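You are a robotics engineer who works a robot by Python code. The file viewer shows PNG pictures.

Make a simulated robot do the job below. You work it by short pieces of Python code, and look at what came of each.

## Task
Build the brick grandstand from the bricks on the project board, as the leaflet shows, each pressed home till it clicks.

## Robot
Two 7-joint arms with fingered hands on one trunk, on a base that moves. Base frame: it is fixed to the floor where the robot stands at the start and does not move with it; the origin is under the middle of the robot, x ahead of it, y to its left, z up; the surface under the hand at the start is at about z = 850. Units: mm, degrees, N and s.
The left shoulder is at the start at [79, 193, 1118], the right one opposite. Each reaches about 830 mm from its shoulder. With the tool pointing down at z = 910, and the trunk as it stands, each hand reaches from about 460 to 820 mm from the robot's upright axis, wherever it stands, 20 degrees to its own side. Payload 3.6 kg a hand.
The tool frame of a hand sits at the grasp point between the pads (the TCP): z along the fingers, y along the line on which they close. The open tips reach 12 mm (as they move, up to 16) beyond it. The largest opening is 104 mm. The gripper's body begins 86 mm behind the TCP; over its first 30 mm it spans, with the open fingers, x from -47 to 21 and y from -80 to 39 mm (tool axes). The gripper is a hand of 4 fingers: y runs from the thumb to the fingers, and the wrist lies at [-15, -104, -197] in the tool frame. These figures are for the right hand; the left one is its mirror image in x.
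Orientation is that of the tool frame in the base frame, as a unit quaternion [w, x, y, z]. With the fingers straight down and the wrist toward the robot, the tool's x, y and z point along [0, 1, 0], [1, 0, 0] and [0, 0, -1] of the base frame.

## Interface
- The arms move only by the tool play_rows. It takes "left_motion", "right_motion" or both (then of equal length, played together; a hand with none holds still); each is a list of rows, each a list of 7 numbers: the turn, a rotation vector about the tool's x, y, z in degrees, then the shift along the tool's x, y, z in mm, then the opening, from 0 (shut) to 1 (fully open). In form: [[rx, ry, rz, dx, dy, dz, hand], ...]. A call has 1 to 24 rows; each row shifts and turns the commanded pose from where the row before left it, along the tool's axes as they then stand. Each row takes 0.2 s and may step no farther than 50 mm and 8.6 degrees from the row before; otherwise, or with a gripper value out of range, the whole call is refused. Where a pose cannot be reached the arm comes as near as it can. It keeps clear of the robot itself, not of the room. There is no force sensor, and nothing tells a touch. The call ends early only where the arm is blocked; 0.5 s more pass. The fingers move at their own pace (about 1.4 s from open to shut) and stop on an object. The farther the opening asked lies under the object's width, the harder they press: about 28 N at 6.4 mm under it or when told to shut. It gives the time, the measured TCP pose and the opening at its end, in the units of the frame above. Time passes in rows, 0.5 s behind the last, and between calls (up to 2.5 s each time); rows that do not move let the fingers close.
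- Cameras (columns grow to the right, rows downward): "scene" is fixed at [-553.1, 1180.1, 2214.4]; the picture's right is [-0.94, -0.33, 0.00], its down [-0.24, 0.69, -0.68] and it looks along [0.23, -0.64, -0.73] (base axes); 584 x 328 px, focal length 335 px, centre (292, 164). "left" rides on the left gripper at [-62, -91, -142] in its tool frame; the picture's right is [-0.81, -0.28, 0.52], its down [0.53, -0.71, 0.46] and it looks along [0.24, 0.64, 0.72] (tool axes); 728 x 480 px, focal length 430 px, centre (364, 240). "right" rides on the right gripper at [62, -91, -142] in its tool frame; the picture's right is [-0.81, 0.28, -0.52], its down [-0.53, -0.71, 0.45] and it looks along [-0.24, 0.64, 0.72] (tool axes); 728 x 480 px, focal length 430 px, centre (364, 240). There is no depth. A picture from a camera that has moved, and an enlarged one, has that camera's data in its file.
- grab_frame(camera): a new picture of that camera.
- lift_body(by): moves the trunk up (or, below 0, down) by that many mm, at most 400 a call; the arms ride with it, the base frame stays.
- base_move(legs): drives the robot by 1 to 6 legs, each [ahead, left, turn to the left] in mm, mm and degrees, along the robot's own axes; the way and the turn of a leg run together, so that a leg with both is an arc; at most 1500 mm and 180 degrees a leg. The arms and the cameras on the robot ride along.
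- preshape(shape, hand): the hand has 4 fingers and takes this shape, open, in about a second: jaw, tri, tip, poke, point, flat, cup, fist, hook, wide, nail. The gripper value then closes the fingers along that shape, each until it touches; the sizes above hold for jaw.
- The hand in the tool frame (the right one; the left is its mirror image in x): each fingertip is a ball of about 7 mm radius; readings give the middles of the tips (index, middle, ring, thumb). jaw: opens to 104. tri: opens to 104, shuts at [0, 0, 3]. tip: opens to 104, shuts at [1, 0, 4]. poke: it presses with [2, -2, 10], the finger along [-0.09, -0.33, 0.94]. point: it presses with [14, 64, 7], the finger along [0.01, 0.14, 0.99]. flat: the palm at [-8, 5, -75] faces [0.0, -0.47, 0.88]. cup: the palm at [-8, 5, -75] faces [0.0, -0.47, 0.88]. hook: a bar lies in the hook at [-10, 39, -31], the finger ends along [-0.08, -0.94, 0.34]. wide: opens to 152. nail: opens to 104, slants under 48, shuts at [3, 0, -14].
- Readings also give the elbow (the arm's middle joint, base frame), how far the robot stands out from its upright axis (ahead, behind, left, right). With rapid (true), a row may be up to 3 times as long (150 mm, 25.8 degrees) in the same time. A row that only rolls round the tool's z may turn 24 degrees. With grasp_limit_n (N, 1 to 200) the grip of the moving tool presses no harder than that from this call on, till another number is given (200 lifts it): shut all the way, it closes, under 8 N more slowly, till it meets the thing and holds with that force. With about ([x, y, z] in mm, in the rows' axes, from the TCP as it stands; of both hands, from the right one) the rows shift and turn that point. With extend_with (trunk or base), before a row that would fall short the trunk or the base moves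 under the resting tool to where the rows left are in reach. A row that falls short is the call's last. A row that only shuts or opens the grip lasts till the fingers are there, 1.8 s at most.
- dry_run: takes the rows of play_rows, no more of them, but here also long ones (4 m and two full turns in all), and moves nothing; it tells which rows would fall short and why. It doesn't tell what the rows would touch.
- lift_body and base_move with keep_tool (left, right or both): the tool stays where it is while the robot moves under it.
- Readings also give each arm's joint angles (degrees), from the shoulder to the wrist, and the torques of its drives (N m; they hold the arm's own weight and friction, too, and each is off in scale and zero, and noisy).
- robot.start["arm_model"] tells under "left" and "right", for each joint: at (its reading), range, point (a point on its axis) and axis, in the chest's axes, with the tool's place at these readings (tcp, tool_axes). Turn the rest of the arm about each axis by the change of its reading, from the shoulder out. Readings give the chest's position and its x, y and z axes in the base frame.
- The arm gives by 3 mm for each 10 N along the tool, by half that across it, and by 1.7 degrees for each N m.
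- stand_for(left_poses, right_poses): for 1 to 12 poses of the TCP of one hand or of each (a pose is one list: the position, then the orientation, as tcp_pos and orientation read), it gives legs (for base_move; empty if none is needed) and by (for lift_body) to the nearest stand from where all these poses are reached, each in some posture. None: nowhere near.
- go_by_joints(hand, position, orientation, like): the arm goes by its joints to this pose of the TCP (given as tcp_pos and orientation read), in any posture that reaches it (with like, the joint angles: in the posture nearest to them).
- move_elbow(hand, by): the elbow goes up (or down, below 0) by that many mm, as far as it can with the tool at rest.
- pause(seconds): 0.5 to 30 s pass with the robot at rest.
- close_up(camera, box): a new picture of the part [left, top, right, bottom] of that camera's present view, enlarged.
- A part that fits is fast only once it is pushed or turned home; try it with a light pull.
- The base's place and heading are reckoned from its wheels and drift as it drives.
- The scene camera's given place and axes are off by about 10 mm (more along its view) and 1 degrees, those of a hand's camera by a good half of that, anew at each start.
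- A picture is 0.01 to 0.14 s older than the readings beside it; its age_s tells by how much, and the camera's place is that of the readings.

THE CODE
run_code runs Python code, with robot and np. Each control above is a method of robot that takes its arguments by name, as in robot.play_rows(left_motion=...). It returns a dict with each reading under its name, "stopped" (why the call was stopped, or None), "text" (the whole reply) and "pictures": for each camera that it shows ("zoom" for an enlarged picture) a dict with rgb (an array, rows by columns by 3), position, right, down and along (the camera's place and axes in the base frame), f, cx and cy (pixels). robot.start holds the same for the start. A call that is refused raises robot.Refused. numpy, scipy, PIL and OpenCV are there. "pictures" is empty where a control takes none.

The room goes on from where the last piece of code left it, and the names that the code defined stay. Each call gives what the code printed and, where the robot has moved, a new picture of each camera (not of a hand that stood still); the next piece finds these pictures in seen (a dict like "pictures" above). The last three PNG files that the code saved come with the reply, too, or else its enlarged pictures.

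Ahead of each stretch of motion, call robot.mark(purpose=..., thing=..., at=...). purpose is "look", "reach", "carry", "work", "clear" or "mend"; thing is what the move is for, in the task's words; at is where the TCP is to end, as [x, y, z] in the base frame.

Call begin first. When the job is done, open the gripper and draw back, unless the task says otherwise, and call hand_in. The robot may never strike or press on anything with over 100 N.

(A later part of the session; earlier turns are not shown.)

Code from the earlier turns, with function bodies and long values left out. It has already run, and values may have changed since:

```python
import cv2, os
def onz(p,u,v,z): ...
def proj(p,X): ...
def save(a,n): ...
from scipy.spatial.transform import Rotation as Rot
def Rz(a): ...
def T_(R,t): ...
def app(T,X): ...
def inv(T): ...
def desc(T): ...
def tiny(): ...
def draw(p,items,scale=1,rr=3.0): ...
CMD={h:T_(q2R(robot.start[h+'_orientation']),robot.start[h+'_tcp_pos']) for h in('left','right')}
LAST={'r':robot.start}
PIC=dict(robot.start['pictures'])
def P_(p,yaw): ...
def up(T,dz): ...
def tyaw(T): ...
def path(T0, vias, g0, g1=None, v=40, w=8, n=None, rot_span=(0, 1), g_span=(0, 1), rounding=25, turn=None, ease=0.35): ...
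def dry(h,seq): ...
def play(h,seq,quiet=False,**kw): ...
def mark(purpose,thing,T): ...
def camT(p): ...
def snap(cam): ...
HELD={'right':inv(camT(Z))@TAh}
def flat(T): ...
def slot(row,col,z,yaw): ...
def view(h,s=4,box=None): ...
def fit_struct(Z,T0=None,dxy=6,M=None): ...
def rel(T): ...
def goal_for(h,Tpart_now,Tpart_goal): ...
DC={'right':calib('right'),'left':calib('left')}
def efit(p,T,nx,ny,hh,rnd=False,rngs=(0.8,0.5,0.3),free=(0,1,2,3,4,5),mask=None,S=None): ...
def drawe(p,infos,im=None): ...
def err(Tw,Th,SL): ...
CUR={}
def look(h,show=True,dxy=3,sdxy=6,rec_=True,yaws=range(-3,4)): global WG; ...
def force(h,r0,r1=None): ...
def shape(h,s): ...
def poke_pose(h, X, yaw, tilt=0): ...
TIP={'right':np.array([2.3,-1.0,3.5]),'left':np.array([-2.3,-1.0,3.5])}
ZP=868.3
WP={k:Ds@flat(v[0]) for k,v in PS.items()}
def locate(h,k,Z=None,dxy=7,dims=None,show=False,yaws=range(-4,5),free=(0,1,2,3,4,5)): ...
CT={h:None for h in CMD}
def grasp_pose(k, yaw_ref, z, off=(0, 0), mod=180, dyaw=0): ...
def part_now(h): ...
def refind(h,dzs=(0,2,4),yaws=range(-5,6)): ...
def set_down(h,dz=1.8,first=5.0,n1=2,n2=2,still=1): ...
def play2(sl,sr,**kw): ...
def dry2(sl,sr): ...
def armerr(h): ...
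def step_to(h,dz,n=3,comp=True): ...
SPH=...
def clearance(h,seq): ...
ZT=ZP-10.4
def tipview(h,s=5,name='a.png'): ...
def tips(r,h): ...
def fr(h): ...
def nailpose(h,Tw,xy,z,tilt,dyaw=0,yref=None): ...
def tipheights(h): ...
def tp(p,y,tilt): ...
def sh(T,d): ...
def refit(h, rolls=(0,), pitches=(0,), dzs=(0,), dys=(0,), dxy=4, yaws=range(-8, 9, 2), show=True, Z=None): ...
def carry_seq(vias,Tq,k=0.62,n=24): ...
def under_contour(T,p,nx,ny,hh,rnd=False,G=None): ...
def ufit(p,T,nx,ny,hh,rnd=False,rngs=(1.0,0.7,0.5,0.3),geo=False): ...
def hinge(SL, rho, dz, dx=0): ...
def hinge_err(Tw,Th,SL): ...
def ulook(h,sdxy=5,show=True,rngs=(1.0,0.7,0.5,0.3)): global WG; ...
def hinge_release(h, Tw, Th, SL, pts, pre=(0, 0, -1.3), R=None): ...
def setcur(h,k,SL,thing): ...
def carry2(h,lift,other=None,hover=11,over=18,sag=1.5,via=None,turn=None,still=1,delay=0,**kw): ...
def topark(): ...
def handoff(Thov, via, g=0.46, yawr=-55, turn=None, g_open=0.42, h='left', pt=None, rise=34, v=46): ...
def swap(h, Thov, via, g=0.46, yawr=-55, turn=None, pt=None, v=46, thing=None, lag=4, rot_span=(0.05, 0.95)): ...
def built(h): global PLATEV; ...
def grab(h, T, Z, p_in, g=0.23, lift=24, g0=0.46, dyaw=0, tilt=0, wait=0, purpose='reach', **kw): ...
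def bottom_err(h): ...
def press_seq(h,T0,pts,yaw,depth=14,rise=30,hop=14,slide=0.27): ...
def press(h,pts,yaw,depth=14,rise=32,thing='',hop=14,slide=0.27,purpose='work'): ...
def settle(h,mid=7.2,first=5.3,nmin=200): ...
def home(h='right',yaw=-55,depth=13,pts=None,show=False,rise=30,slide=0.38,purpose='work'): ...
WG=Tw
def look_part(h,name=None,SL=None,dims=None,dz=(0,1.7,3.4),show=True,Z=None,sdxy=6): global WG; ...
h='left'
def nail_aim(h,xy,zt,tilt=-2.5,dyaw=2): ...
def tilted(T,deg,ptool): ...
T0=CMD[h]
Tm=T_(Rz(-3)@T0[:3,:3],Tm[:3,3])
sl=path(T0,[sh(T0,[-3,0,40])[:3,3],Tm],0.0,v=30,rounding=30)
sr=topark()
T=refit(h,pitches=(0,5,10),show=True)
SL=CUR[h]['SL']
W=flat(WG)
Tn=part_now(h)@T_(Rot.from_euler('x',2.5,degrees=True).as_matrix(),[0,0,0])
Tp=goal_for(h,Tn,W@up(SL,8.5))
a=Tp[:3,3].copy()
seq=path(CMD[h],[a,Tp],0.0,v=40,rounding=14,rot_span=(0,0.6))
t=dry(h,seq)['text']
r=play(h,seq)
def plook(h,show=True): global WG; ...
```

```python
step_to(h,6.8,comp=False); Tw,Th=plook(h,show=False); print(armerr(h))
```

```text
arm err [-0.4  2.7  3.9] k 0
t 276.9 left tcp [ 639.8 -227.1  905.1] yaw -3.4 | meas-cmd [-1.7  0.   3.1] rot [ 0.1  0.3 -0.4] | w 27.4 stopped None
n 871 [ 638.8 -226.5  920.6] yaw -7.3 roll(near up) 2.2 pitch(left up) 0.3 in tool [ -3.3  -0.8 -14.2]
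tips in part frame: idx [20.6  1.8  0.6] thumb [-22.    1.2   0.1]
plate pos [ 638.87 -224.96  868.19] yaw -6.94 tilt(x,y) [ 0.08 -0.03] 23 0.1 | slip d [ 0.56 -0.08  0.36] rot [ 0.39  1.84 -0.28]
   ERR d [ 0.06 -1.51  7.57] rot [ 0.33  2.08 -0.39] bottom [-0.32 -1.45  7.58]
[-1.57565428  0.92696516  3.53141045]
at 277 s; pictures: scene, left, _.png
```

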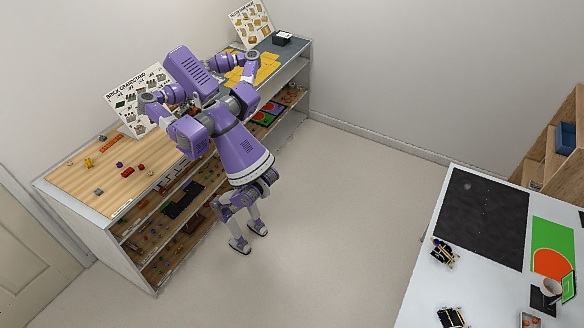

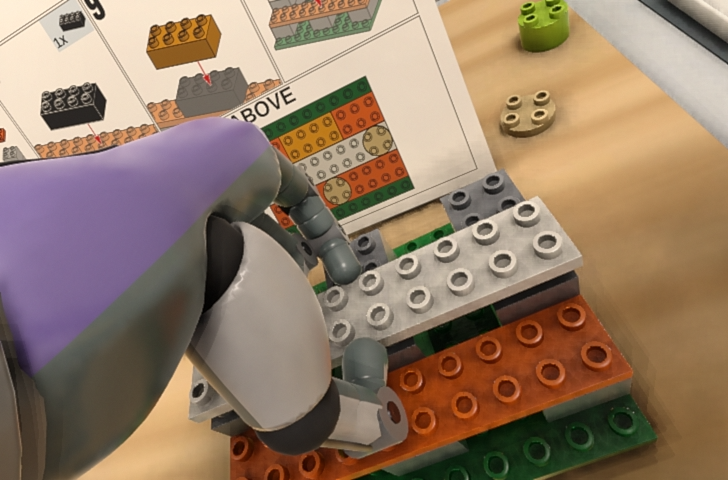

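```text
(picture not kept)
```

```python
set_down(h,dz=2.6,first=5.0,n1=2,n2=1,still=1); Tw,Th=plook(h); print(armerr(h))
```

```text
t 278.0 left tcp [ 641.6 -224.2  901.2] yaw -2.7 | meas-cmd [-0.7  1.6  4. ] rot [ 0.   0.2 -0.1] | w 27.2 stopped None
n 870 [ 641.5 -226.   917. ] yaw -6.9 roll(near up) 0.2 pitch(left up) -0.1 in tool [ -3.3  -0.7 -14.5]
tips in part frame: idx [20.5  1.8  0.4] thumb [-22.1   1.   -0.2]
plate pos [ 641.28 -226.01  868.87] yaw -6.82 tilt(x,y) [0.11 0.01] 24 0.12 | slip d [0.09 0.08 0.27] rot [-0.17  0.08 -0.15]
   ERR d [0.15 0.06 3.3 ] rot [-0.06  0.07 -0.04] bottom [0.14 0.05 3.3 ]
[0.10617457 1.21099334 4.53230724]
at 278 s; pictures: scene, left, _.png, a.png
```

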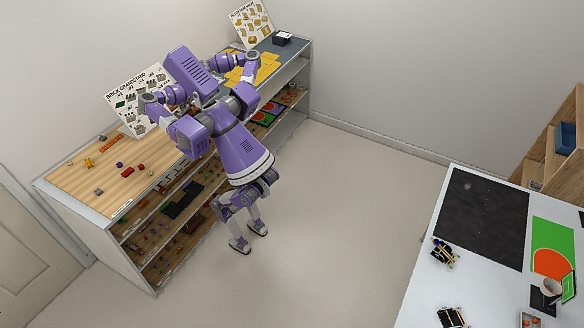

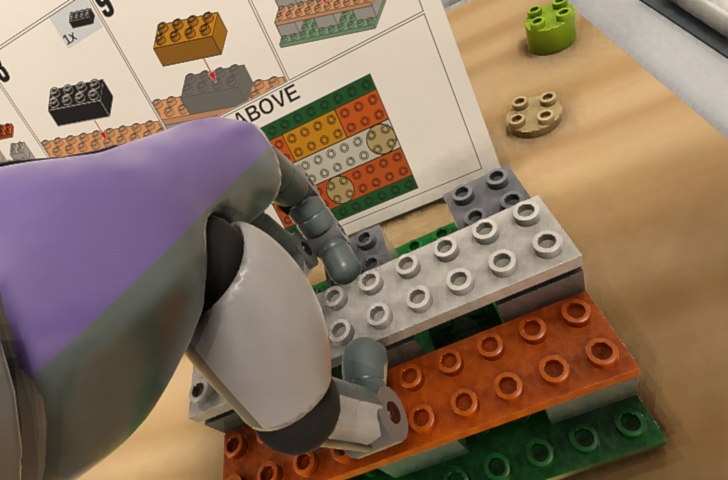

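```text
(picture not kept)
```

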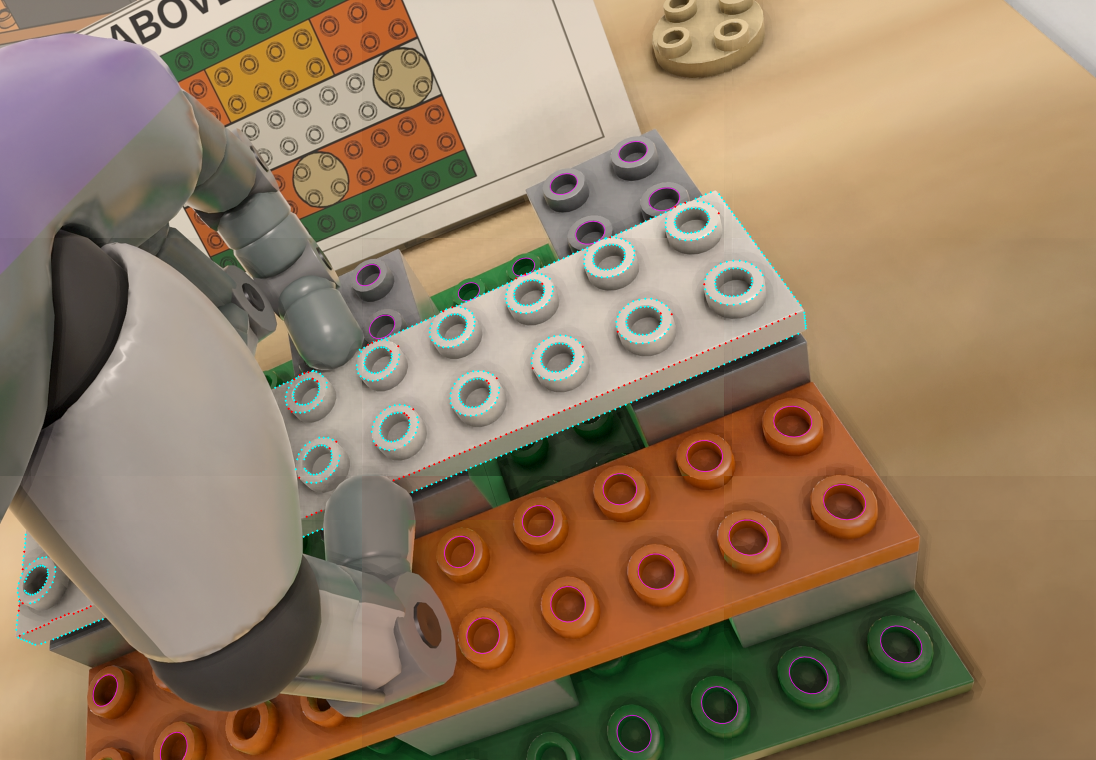

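```python
h='left'; T0=CMD[h]; mark('clear','white 2x10 plate',up(T0,30))
r=play(h,[(T0,0.42)]+path(T0,[up(T0,26)],0.42,v=14),grasp_limit_n=200)
print(SPH)
for yr in (-88,2,-43):
  for tilt in (0,):
    Tg,_=grasp_pose('I',yr,869,off=(2,0),mod=90)
    s=path(CMD[h],[[720,60,950],[850,170,940],up(Tg,45),Tg],0.46,n=22,rot_span=(0.05,0.8)); print(round(tyaw(Tg)),dry(h,s)['text'][:260].replace('\n',' '),'|',clearance(h,s),clearance(h,s[-1:]))
```

```text
t 279.9 left tcp [ 640.9 -222.8  925.6] yaw -2.7 | meas-cmd [-1.4  3.   2.4] rot [ 0.2  0.4 -0.1] | w 44.0 stopped None
[[ -11.   25.  -12.   26.]
 [ -11.   30.  -45.   34.]
 [ -12.  -10.  -90.   45.]
 [   0.  -45.  -45.   25.]
 [   0.  -25.   -8.   15.]
 [  62.  -91. -142.   32.]
 [ -15. -104. -197.   65.]
 [ -15.  -55. -140.   50.]]
-88 left hand would fall short: row 17, 18, 19, 20 (row 17: the arm is stretched; short by 10.0 mm and 2.0 degrees; no clear posture reaches the last pose from here; it does with the base 200.0 mm ahead and 0.0 to the left; with extend_with the robot looks for a p | leaflet 23 wall -3 leaflet 38 wall -3
2 every row is in reach left fingertips at the last pose, as now bent (base frame): [[1027.0, 150.0, 885.0], [995.0, 158.0, 918.0], [990.0, 174.0, 926.0], [968.0, 148.0, 886.0]] | leaflet -12 wall -9 leaflet -12 wall -9
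2 every row is in reach left fingertips at the last pose, as now bent (base frame): [[1027.0, 150.0, 885.0], [995.0, 158.0, 918.0], [990.0, 174.0, 926.0], [968.0, 148.0, 886.0]] | leaflet -12 wall -9 leaflet -12 wall -9
at 280 s; pictures: scene, left
```

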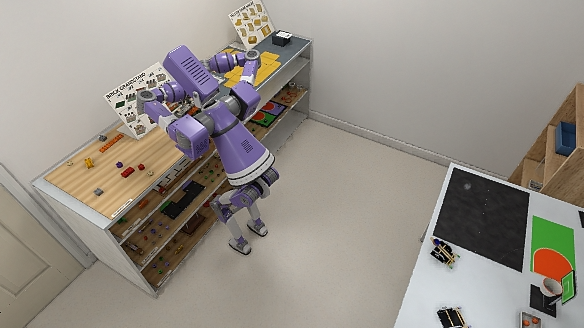

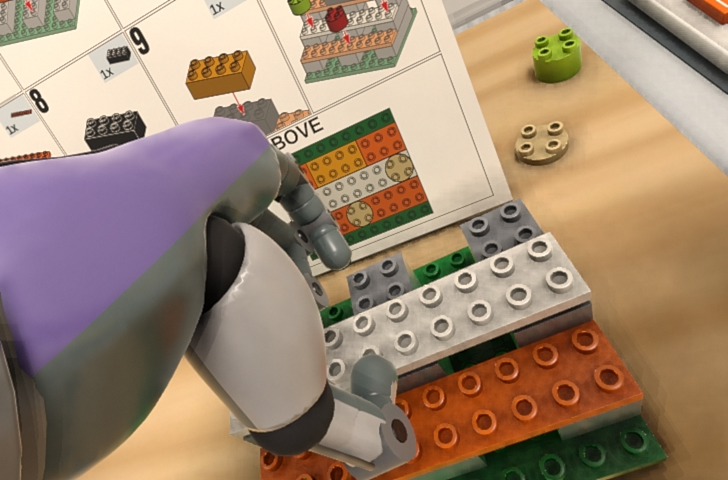

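```python
def lean(Tg,deg,p=(0,0,8)):
    A=T_(np.eye(3),p); return Tg@A@T_(Rot.from_euler('y',deg,degrees=True).as_matrix(),[0,0,0])@inv(A)
for ro in (6,9,12):
    Tg,_=grasp_pose('I',-88,869,off=(1,0),mod=90); Tg=lean(Tg,ro)
    s=path(CMD[h],[[720,70,950],[860,190,940],sh(Tg,[-8,0,42]),Tg],0.46,n=22,rot_span=(0.05,0.7)); print(ro,Tg[:3,2].round(2),dry(h,s)['text'][:200].replace('\n',' '),'|',clearance(h,s),clearance(h,s[-1:]))
```

```text
6 [ 0.1   0.   -0.99] left hand would fall short: row 18, 19, 20, 21 (row 18: the arm is stretched; short by 20.0 mm and 0.0 degrees; no clear posture reaches the last pose from here; it does with the base 100.0 mm ahead a | leaflet 31 wall 7 leaflet 36 wall 7
9 [ 0.16  0.   -0.99] left hand would fall short: row 18, 19, 20, 21 (row 18: the arm is stretched; short by 7.0 mm and 0.0 degrees; no clear posture reaches the last pose from here; it does with the base 100.0 mm ahead an | leaflet 31 wall 10 leaflet 35 wall 10
12 [ 0.21  0.01 -0.98] left hand would fall short: row 19, 20, 21 (row 19: the arm is stretched; short by 20.0 mm and 0.0 degrees; no clear posture reaches the last pose from here; it does with the base 100.0 mm ahead and 0 | leaflet 32 wall 12 leaflet 34 wall 12
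at 280 s; pictures: scene
```

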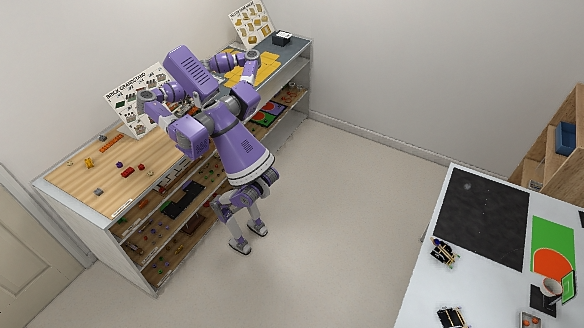

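```python
def back_raw(h,uv,x):
    C=CT[h]@DC[h]; d=C[:3,:3]@np.array([(uv[0]-364)/430,(uv[1]-240)/430,1]); o=C[:3,3]; return o+d*(x-o[0])/d[0]
print('tri 27',[back_raw('left',u,-17.3).round(1) for u in ((372,239.4),(339.1,197.1))])
print('jaw 46',[back_raw('left',u,-14.0).round(1) for u in ((362,231),(328,187))])
print('nail 42',[back_raw('left',u,-9.0).round(1) for u in ((331,214),(301,171))])
for y in (-60,-45,-30,-15,2):
  for tl,ro in ((0,0),(-6,-10)):
    Tg=lean(tp([998,151,869],y,tl),ro)
    s=path(CMD[h],[[720,70,950],[860,190,940],sh(Tg,[-8,0,42]),Tg],0.46,n=22,rot_span=(0.05,0.7)); print(y,tl,ro,dry(h,s)['text'][:110].replace('\n',' '),'|',clearance(h,s),clearance(h,s[-1:]))
```

```text
tri 27 [array([-17.3,  28.7,  -6.9]), array([-17.3,  40.4, -27.1])]
jaw 46 [array([-14. ,  37.4,  -5.6]), array([-14. ,  50.3, -26.8])]
nail 42 [array([ -9. ,  41.1, -21.4]), array([ -9. ,  56.4, -37.5])]
-60 0 0 left hand would fall short: row 19, 20, 21 (row 19: the arm is stretched; short by 9.0 mm and 0.0 degrees; no  | leaflet 33 wall -9 leaflet 53 wall -9
-60 -6 -10 left hand would fall short: row 18, 19, 20, 21 (row 18: the arm is stretched; short by 14.0 mm and 0.0 degrees | leaflet 33 wall -13 leaflet 63 wall -13
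-45 0 0 left hand would fall short: row 21 (row 21: the arm is stretched; short by 6.0 mm and 0.0 degrees; the last po | leaflet 35 wall -12 leaflet 61 wall -12
-45 -6 -10 left hand would fall short: row 20, 21 (row 20: the arm is stretched; short by 21.0 mm and 0.0 degrees; the la | leaflet 36 wall -14 leaflet 71 wall -14
-30 0 0 every row is in reach left fingertips at the last pose, as now bent (base frame): [[1022.0, 136.0, 884.0], [99 | leaflet 38 wall -13 leaflet 43 wall -13
-30 -6 -10 every row is in reach left fingertips at the last pose, as now bent (base frame): [[1022.0, 140.0, 887.0], [10 | leaflet 39 wall -12 leaflet 74 wall -12
-15 0 0 every row is in reach left fingertips at the last pose, as now bent (base frame): [[1025.0, 143.0, 884.0], [99 | leaflet 15 wall -12 leaflet 15 wall -12
-15 -6 -10 every row is in reach left fingertips at the last pose, as now bent (base frame): [[1024.0, 147.0, 887.0], [99 | leaflet 44 wall -8 leaflet 45 wall -8
2 0 0 every row is in reach left fingertips at the last pose, as now bent (base frame): [[1026.0, 151.0, 884.0], [99 | leaflet -11 wall -8 leaflet -11 wall -8
2 -6 -10 every row is in reach left fingertips at the last pose, as now bent (base frame): [[1024.0, 155.0, 887.0], [98 | leaflet 13 wall -1 leaflet 13 wall -1
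at 280 s; pictures: scene
```

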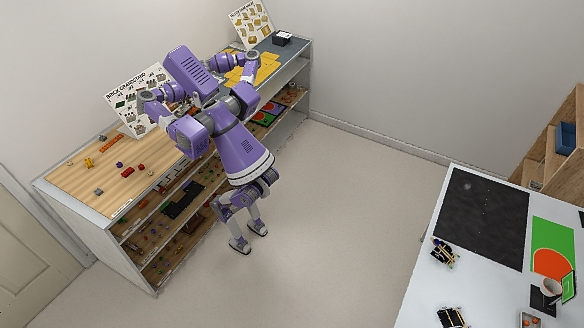

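```python
h='left'; T0=CMD[h]; SL=CUR[h]['SL']; W=flat(WG); W[2,3]=ZP
Tq=up(poke_pose(h,app(W,SL[:3,3])+[0,0,2.85],-20),32); print(Tq[:3,3]-T0[:3,3])
mark('reach','white 2x10 plate',up(Tq,-32)); r=play(h,path(T0,[Tq],0.42,w=8.4)); shape(h,'poke')
Tw,T=look_part(h,dz=(2.5,3.5),show=True); print(armerr(h))
```

```text
[-1.26747813  1.99713821 28.26302816]
t 280.9 left tcp [ 641.6 -221.7  954.9] yaw -20.4 | meas-cmd [0.6 2.1 3.5] rot [-0.2  0.  -0.4] | w 43.9 stopped None
poke 0.0 [[-1.9, 5.2, 5.5], [9.7, -4.2, -44.6], [25.4, -7.5, -49.1], [-9.7, 1.0, -38.8]] None
plate pos [ 640.54 -225.47  870.09] yaw -6.87 tilt(x,y) [ 0.01 -0.09] 30 0.09 | part n 1220  ERR d [-0.    0.01  3.35] rot [-0.   -0.3  -0.01]
[1.00171735 1.27702215 4.38269039]
at 283 s; pictures: scene, left, a.png
```

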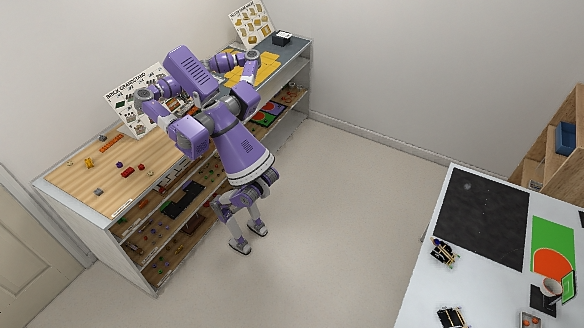

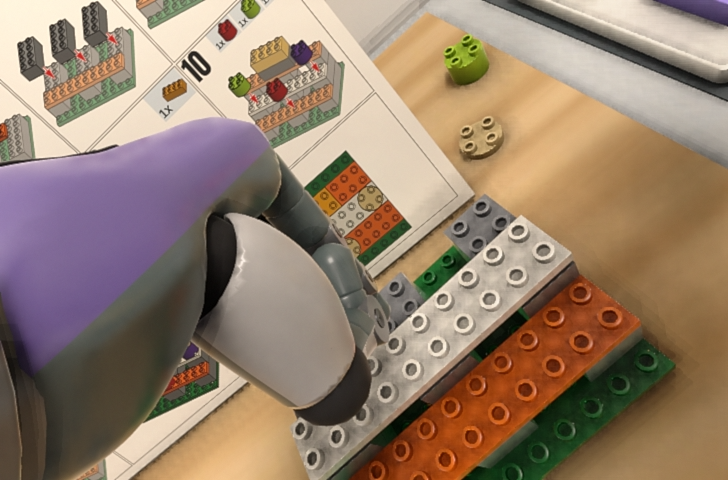

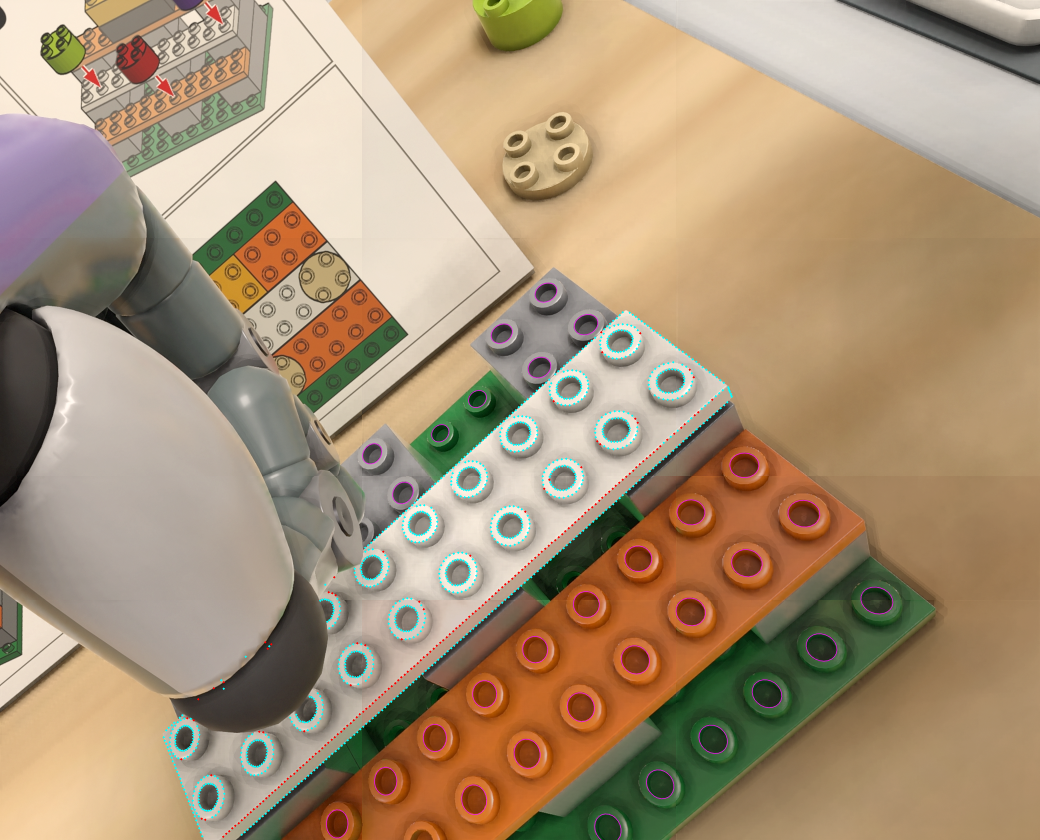

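```python
def camerr(h): return (camT(PIC[h])@inv(CT[h]))[:3,3]-CMD[h][:3,3]
def home(h='right',yaw=-55,depth=16,pts=None,show=False,rise=30,slide=0.15,purpose='work'):
    c=CUR[h]; e=camerr(h)-0.35*armerr(h); e[2]=np.clip(e[2],-1,3.5); el=flat(WG)[:3,:3].T@e
    pts=[np.array(X,float)-el for X in (pts or [c['SL'][:3,3]])]
    press(h,pts,yaw,depth,thing=c['thing'],rise=rise,slide=slide,purpose=purpose)
    Tw,T=look_part(h,dz=(0,1.7,3.4),show=show); E=err(Tw,T,c['SL'])
    ok=abs(E[2,3])<0.35 and np.abs(E[:2,3]).max()<0.4 and np.degrees(Rot.from_matrix(E[:3,:3]).magnitude())<0.7
    print('seated' if ok else 'NOT seated'); return ok
if home(h,yaw=-25,depth=16,show=True): built(h)
```

```text
t 284.6 left tcp [ 644.  -223.3  918.7] yaw -25.1 | meas-cmd [ 2.5  1.1 18.8] rot [-0.8 -0.5 -0.1] | w 0.0 stopped None
F [ 4.3  4.7 29.8] [-1.8, -6.1, 0.0]
plate pos [ 645.06 -229.26  868.81] yaw -6.37 tilt(x,y) [0.12 0.04] 32 0.08 | part n 999  ERR d [ 0.01 -0.01 -0.07] rot [ 0.06 -0.14  0.01]
seated
at 286 s; pictures: scene, left, a.png
```

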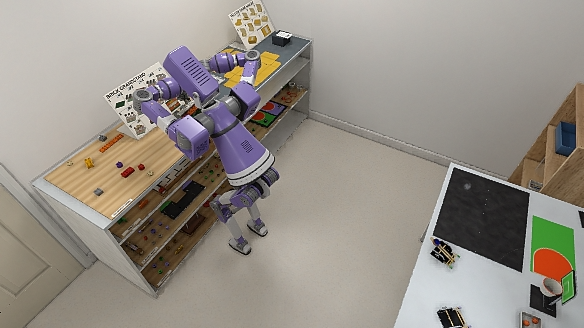

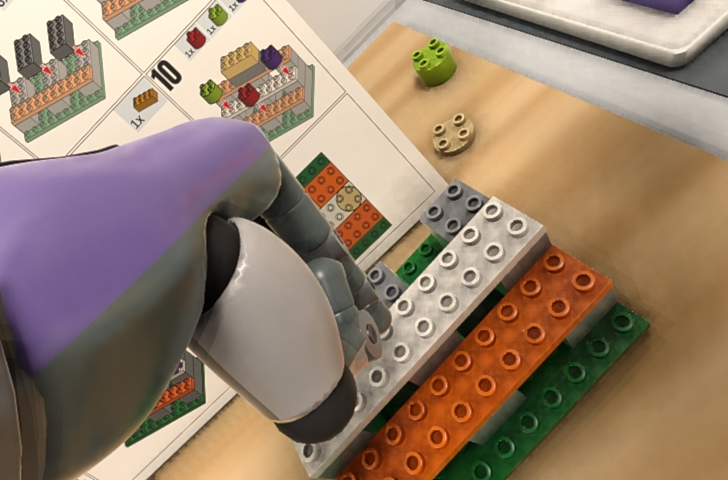

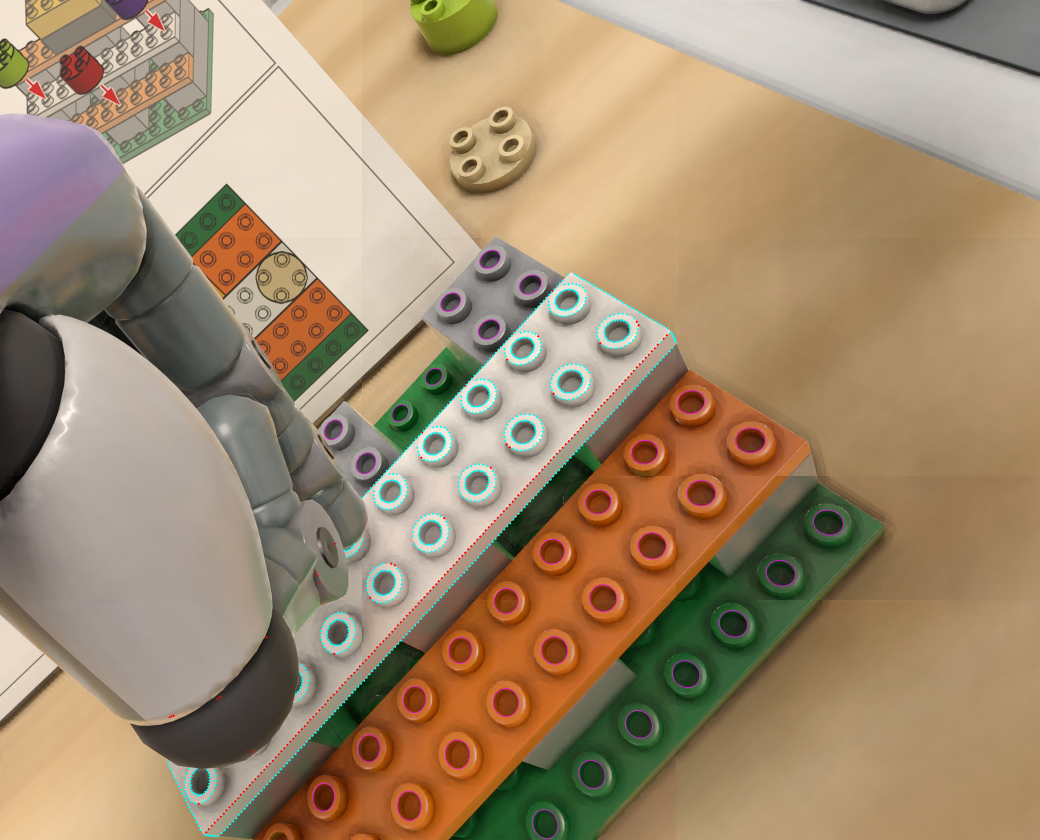

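```python
TIP['right']=np.array([2.0,4.0,3.5]); TIP['left']=np.array([-2.0,4.0,3.5])
h='left'; X=WP['I'][:3,3]+[0,0,3.0]; Tp=poke_pose(h,X,-30,-12); Th_=sh(Tp,[-14,6,34])
seq=path(CMD[h],[[715,60,955],[850,180,945],Th_],1.0,v=48,rounding=70)
t=dry(h,seq+[(Tp,1.0)])['text']; print(len(seq),t[:200],clearance(h,seq),clearance(h,[(Tp,1)])); assert t.startswith('every')
mark('reach','grey 2x2 brick',Tp); r=play(h,seq); print(r['left_fingertips'])
snap(h); p=PIC[h]; print(proj(p,WP['I'][:3,3]))
Z=view(h,3,[200,100,600,460]); save(np.clip(255*(Z['rgb']/255.)**0.75,0,255).astype(np.uint8),'a.png')
```

```text
15 every row is in reach
left fingertips at the last pose, as now bent (base frame): [[997.0, 153.0, 885.0], [988.0, 170.0, 933.0], [992.0, 186.0, 941.0], [982.0, 156.0, 928.0]] leaflet 38 wall 14 leaflet 62 wall -1
t 289.2 left tcp [980.9 161.6 922.9] yaw -30.1 | meas-cmd [-1.   0.6  2.2] rot [ 0.4  0.4 -0.1] | w 0.0 stopped None
[[-3.3, -0.4, 3.4], [8.7, -4.1, -47.8], [25.3, -6.9, -55.6], [-5.9, -2.8, -40.6]]
[402.85815657 335.87984437]
at 289 s; pictures: scene, left, a.png
```

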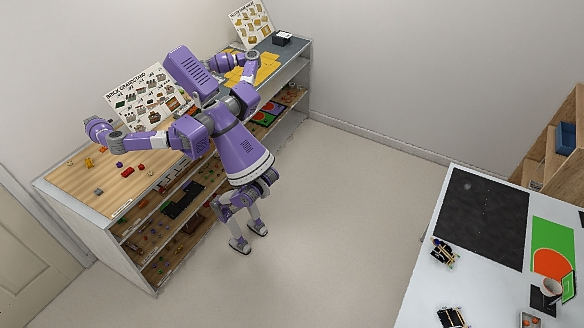

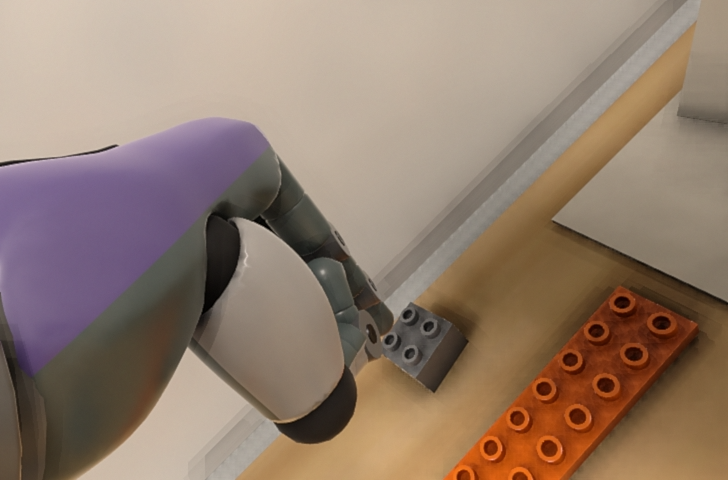

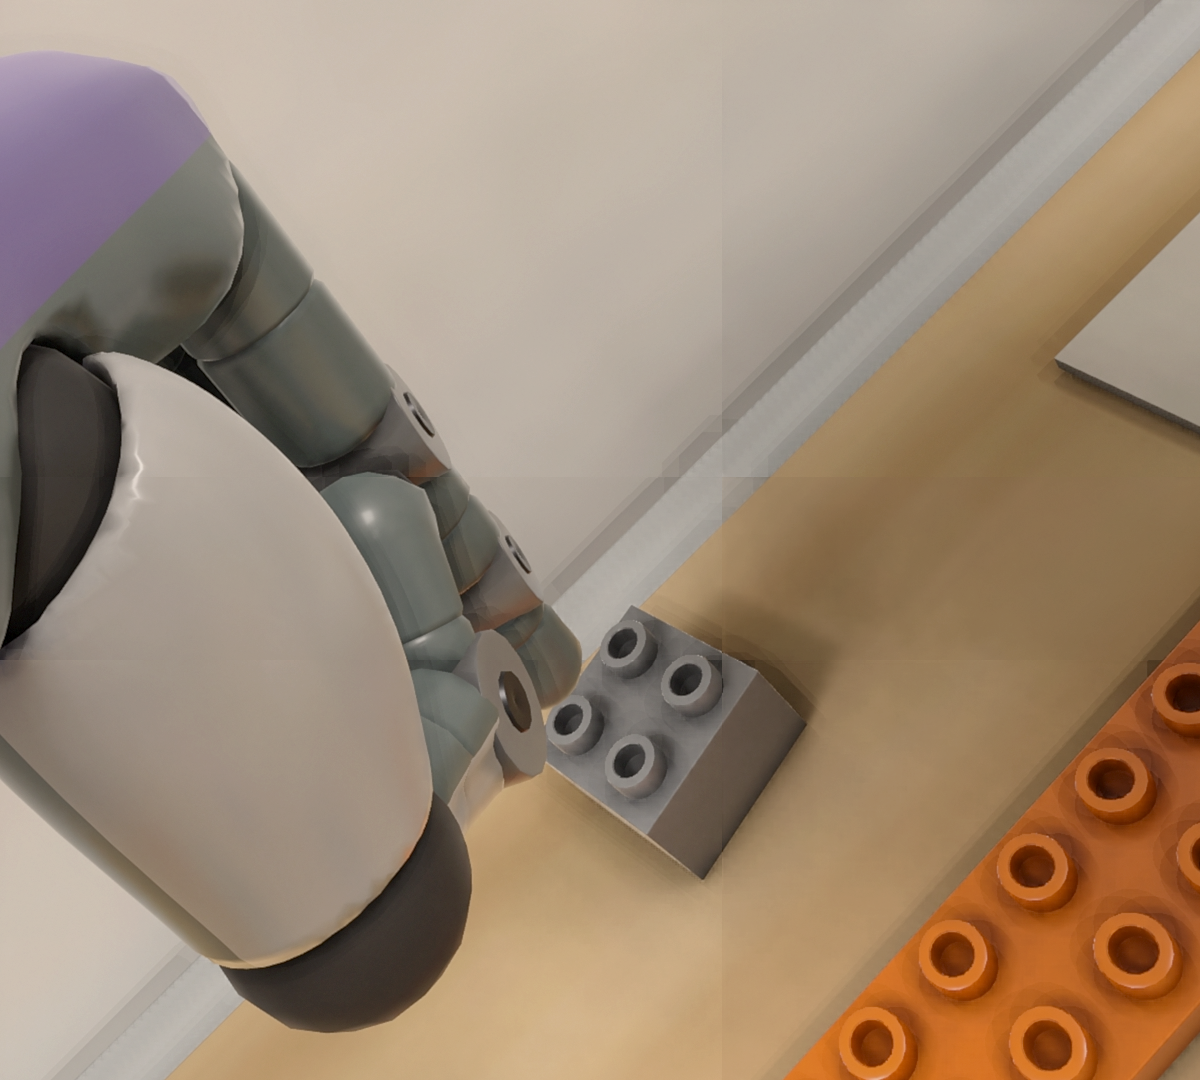

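```python
T,e,Zi=locate(h,'I',Z=Z,show=False,dxy=8); WP['I']=T
for uv,z in (((652,598),ZT),((1198,52),ZT),((172,1078),ZT),((557,606),ZT-6),((1160,2),ZT-6),((82,1078),ZT-6)): 
    X=onz(Z,uv[0],uv[1],z); print(X.round(1),'model wall',round(1022+0.197*X[1],1))
T2,e2,_=locate(h,'O2',show=False); WP['O2']=T2; tiny(); print(armerr(h),camerr(h))
```

```text
I pos [999.84 151.15 881.68] yaw 1.69 tilt(x,y) [-0.24  0.05] studs 4 edges 273 moved [0.9 0.2 0.6]
[1031.7  128.9  857.9] model wall 1047.4
[1001.2  -25.2  857.9] model wall 1017.0
[1057.9  261.2  857.9] model wall 1073.4
[1058.7  139.6  851.9] model wall 1049.5
[1022.4  -46.3  851.9] model wall 1012.9
[1087.3  281.6  851.9] model wall 1077.5
O2 pos [931.37 162.8  869.02] yaw -8.89 tilt(x,y) [0.04 0.1 ] studs 12 edges 846 moved [-1.5 -0.3  0.7]
[ 0.27480786 -0.02682278  3.3521376 ] [ 1.5592678  -0.60560037  4.49614504]
at 289 s; pictures: _.png
```

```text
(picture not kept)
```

```python
h='left'; R=CMD[h][:3,:3]; tip=np.array([-3.0,1.8,3.4]); e=camerr(h)-0.25*armerr(h)
X=WP['I'][:3,3]+[0,0,3.2]-e; Tp=T_(R,X-R@tip); Te=sh(Tp,[-4,122,0])
s1=path(CMD[h],[up(Tp,12)[:3,3],Tp],1.0,n=4,rounding=6)+[(Tp,1.0)]
s2=path(Tp,[sh(Tp,[3,70,0])[:3,3],Te],1.0,v=22)
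t=dry(h,s1+s2)['text']; print(len(s2),t[:40]); assert t.startswith('every')
r0=LAST['r']; mark('reach','grey 2x2 brick',Tp); r=play(h,s1); print(force(h,r0).round(1),r['left_fingertips'][0])
tipview(h,s=5)
```

```text
7 every row is in reach
left fingertips at
t 290.9 left tcp [996.9 157.5 888.3] yaw -29.9 | meas-cmd [-0.8  1.9  4.1] rot [0.2 0.3 0.1] | w 0.0 stopped None
[ 1.4 -1.4  0.6] [-2.3, -1.5, 2.6]
at 291 s; pictures: scene, left, a.png
```

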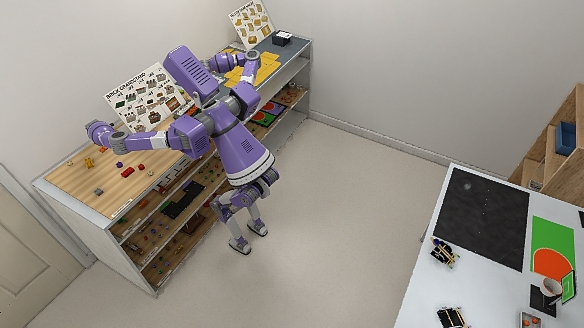

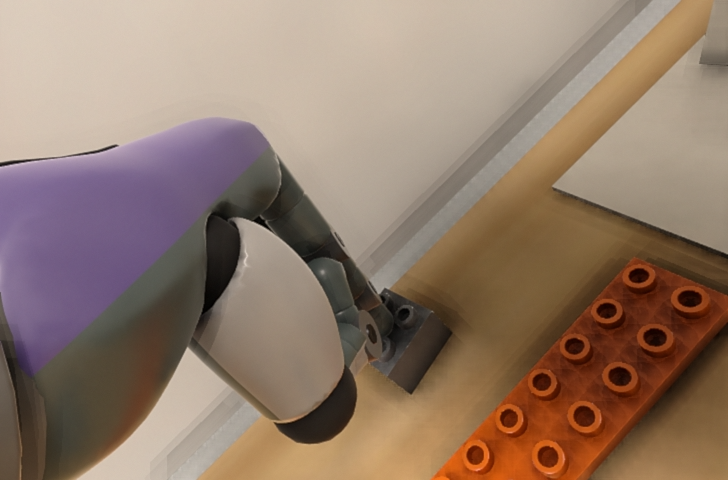

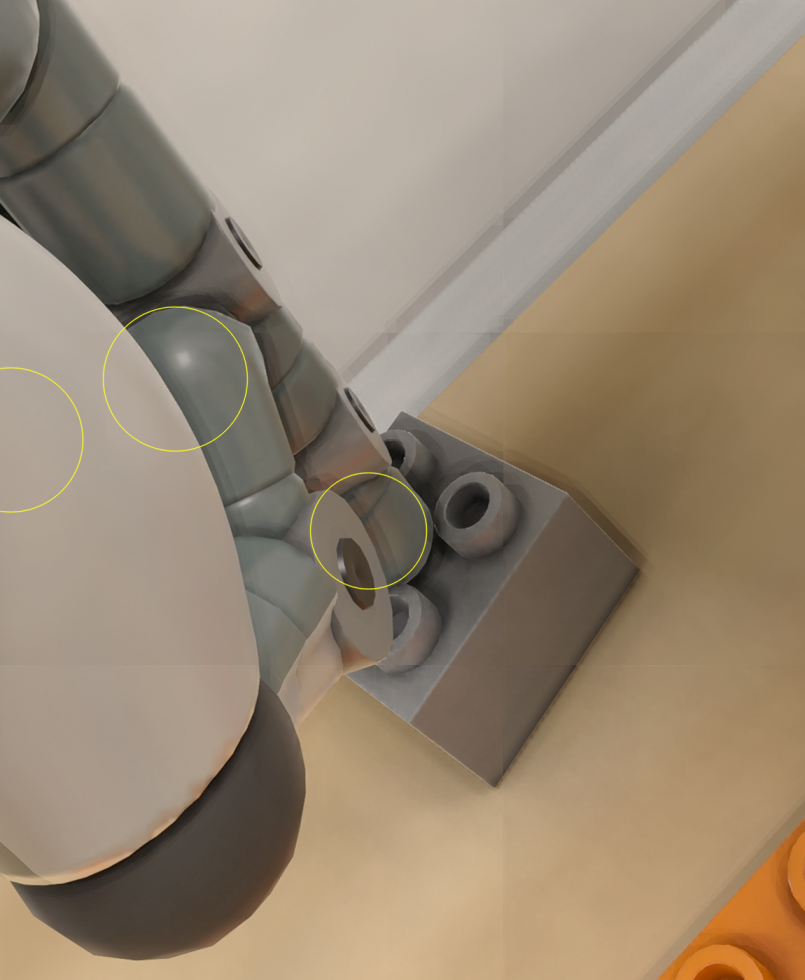

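```python
s2=path(Tp,[sh(Tp,[3,70,-0.5])[:3,3],sh(Te,[0,0,-0.5])],1.0,v=22)
mark('work','grey 2x2 brick',Te); r=play(h,s2); print(force(h,r0).round(1),r['left_fingertips'][0])
Th_=P_([990,272,918],-5); mark('clear','grey 2x2 brick',Th_)
r=play(h,path(CMD[h],[up(CMD[h],22)[:3,3],Th_],1.0,v=20,rot_span=(0.25,1),w=8.4))
WP['I']=sh(WP['I'],[-4,122,0]); T,e,Zi=locate(h,'I',show=True,dxy=8,yaws=range(-44,45,3))
```

```text
t 292.7 left tcp [993.9 276.2 887.1] yaw -30.0 | meas-cmd [ 0.2 -1.4  3.4] rot [ 0.1 -0.   0. ] | w 0.0 stopped None
[ 2.7 -1.6  4.4] [-1.3, 2.9, 4.0]
t 294.3 left tcp [989.9 272.  919.3] yaw -5.1 | meas-cmd [-0.1  0.   1.3] rot [ 0.2 -0.  -0.1] | w 0.0 stopped None
I pos [990.23 276.03 879.56] yaw 3.30 tilt(x,y) [0.07 0.07] studs 3 edges 343 moved [-5.6  2.9 -2.1]
at 294 s; pictures: scene, left, b.png
```

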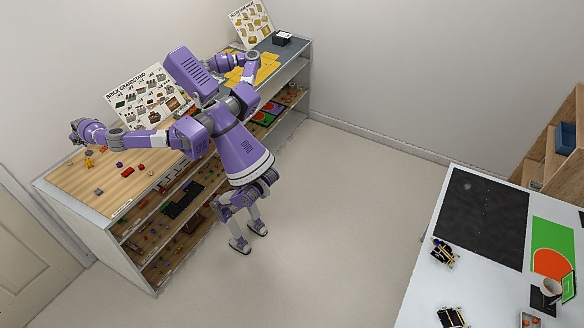

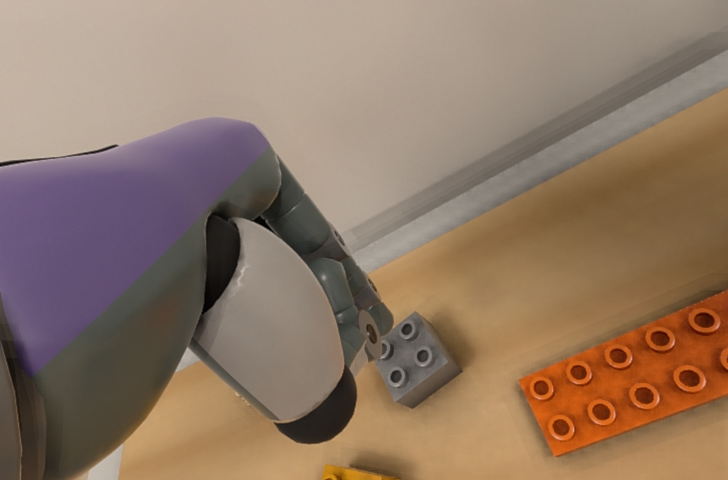

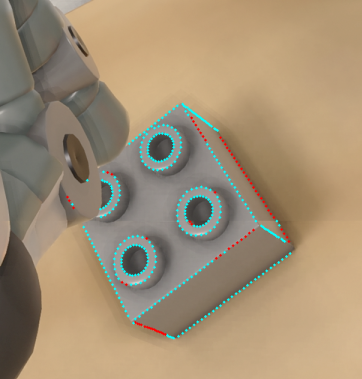

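```python
WP['I']=T; setcur(h,'I',slot(5.5,8.5,57.6,-90),'grey 2x2 brick'); mark('reach','grey 2x2 brick',P_([990,276,870],3))
shape(h,'jaw'); T,e,Zi=locate(h,'I',show=False); print(armerr(h))
if e['n']>180: grab(h,T,Zi,[2,0,-11.5],g=0.235,grasp_limit_n=10)
```

```text
jaw 94.0 [[-6.0, 54.5, 4.6], [11.6, 52.1, 4.6], [26.2, 54.0, 1.3], [0.7, -57.0, 1.9]] None
I pos [990.15 277.68 880.02] yaw 3.31 tilt(x,y) [ 0.12 -0.  ] studs 4 edges 369 moved [-0.1  1.7  0.5]
[0.47513484 0.07857491 0.97065928]
t 297.8 left tcp [989.3 276.7 869.8] yaw 3.2 | meas-cmd [0.  1.7 2. ] rot [-0.1 -0.4 -0.3] | w 31.6 stopped None
t 298.8 w 30.0 idx [-6.2, 22.3, 4.1] th [-1.2, -20.2, 2.2] ring z -0.4
held n 242 in tool [ 0.9  0.8 -9.9] rot [ 0.9 -0.1  0.5] [[-6.2, 22.3, 4.1], [11.3, 22.8, 3.8], [26.9, 17.4, -0.4], [-1.2, -20.2, 2.2]]
at 299 s; pictures: scene, left, a.png
```

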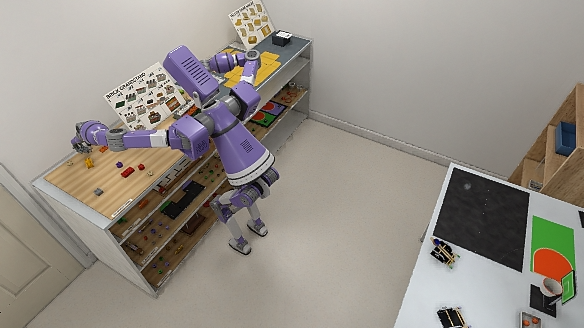

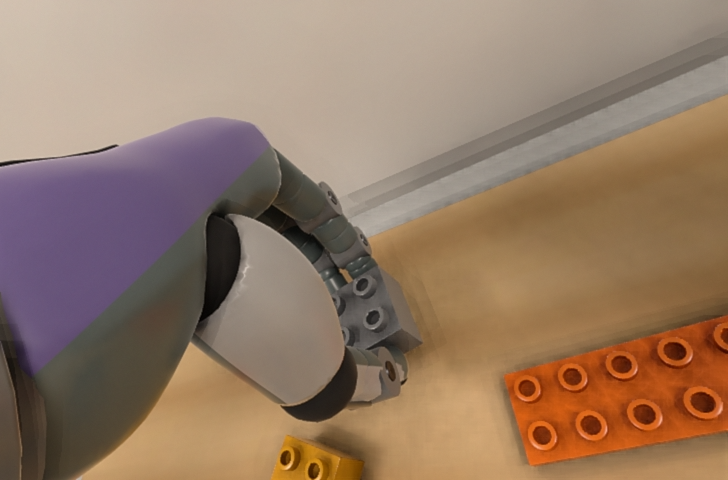

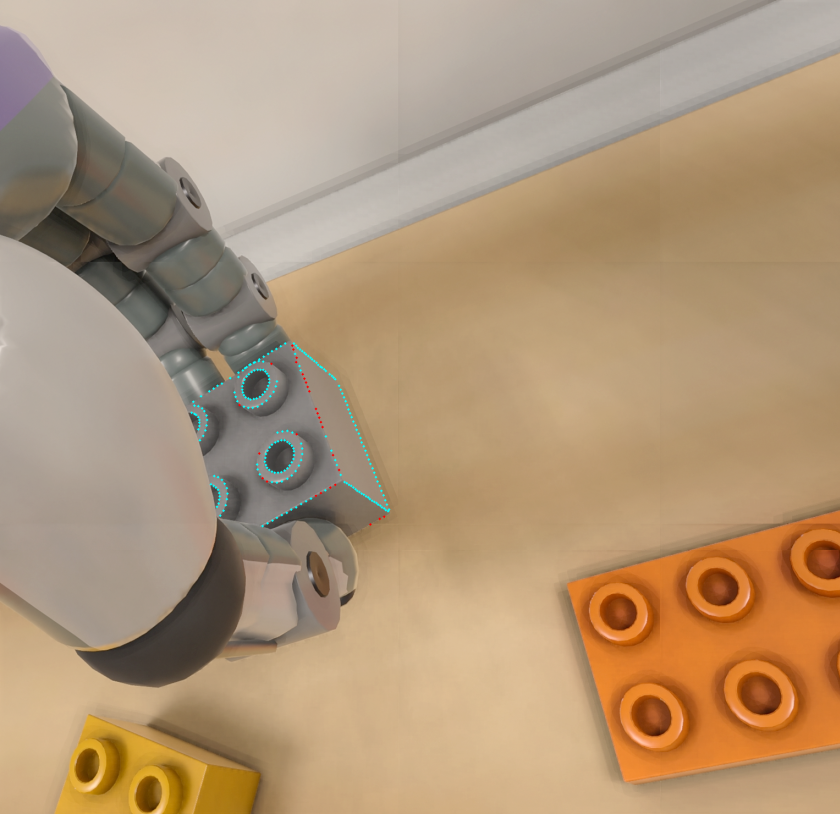

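```python
r=carry2(h,30,via=[[840,200],[705,40]],w=8.4,rot_span=(0.15,0.9),v=48)
if r: refind(h); Tw,Th=look(h,dxy=0)
```

```text
21 rows, goal [ 669.  -295.7  916. ] yaw -95.9 leaflet 44 wall 26
t 303.2 left tcp [ 666.3 -295.9  929.9] yaw -96.1 | meas-cmd [-2.7 -0.2  1.4] rot [ 0.   0.1 -0.2] | w 29.9 stopped None
refind n 248 d [ 0.32  0.39 -0.25] rot [-0.06 -0.02  0.09] in tool [ 1.2  1.1 -9.7]
plate pos [ 645.29 -228.11  867.13] yaw -6.27 tilt(x,y) [-0.04  0.08] 29 0.08 | held n 247 slip d [ 0.    0.01 -0.  ] rot [-0.01  0.01  0.  ]
   ERR d [-0.24 -3.32 14.53] rot [ 0.06  0.32 -0.19] | torq [17.08, 0.73, 5.9, -0.41, 0.2, 0.74, -0.01]
at 303 s; pictures: scene, left, a.png
```

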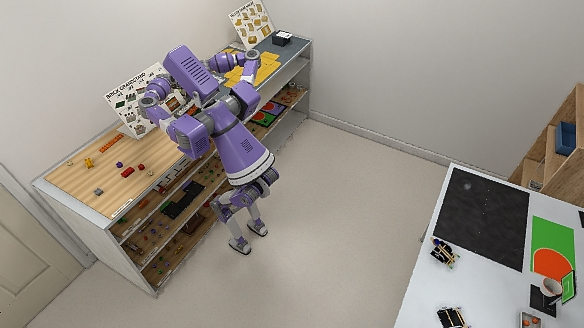

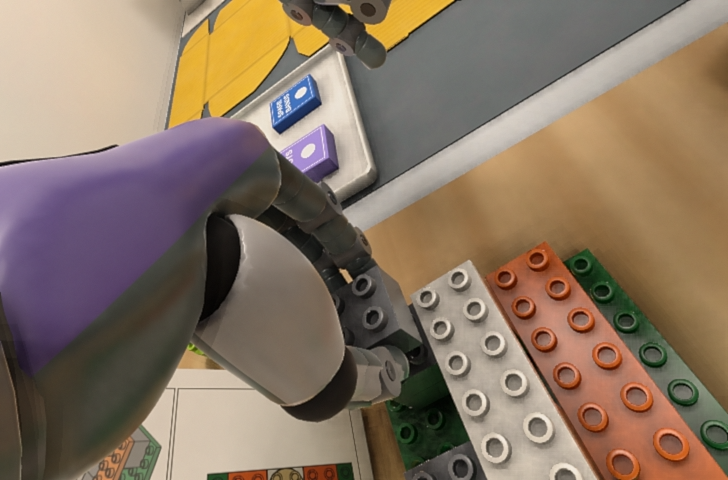

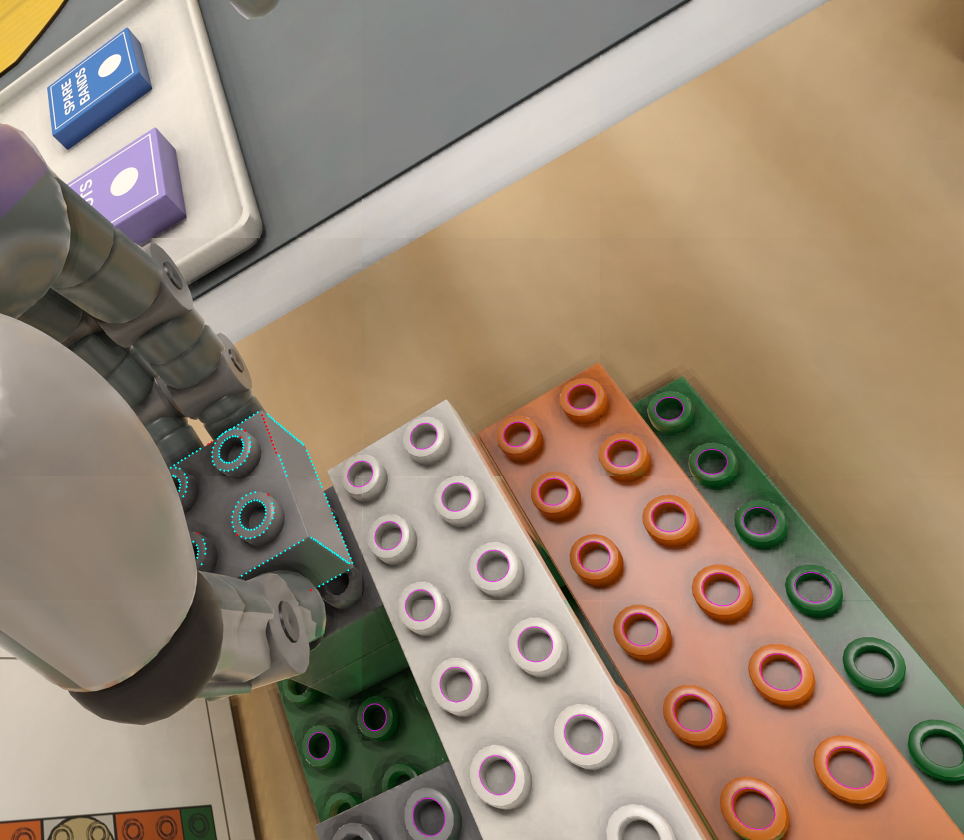

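```python
print(settle(h,mid=7.6,first=6.6,nmin=160))
```

```text
arm err [-1.7 -0.9  1.3] k 0
t 304.1 left tcp [ 667.5 -291.3  922.1] yaw -96.1 | meas-cmd [-2.2  1.1  0.6] rot [ 0.1  0.3 -0.4] | w 30.6 stopped None
plate pos [ 645.77 -228.7   869.53] yaw -6.40 tilt(x,y) [-0.1   0.03] 31 0.14 | held n 253 slip d [-0.24 -0.21  0.08] rot [ 0.8  -0.25  0.27]
   ERR d [-0.02  1.28  7.87] rot [-0.25 -0.53  0.11] | torq [16.99, 0.55, 6.0, -0.45, 0.22, 0.75, -0.06]
[0.19 1.18 7.87]
t 305.2 left tcp [ 668.4 -291.6  919.7] yaw -96.1 | meas-cmd [-1.   2.1  4.2] rot [-0.3 -0.2 -0.3] | w 30.2 stopped None
plate pos [ 645.77 -228.64  868.15] yaw -6.36 tilt(x,y) [-0.02 -0.  ] 31 0.09 | held n 211 slip d [-0.13  0.12  0.28] rot [-0.7  -0.07  0.25]
   ERR d [-0.3   1.14  4.14] rot [-0.37  0.16  0.37] | torq [16.21, 0.08, 5.77, -0.87, 0.2, 0.32, -0.13]
[-0.37  0.99  4.14]
False
at 305 s; pictures: scene, left, _.png, a.png
```

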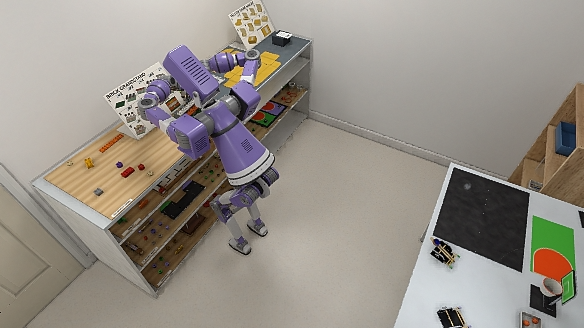

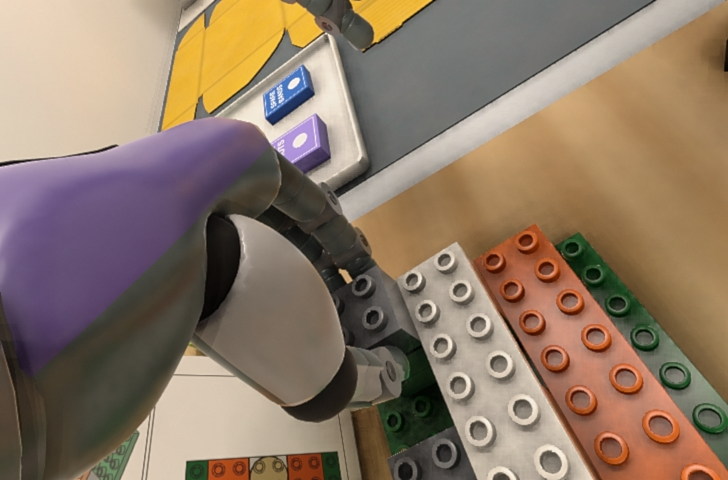

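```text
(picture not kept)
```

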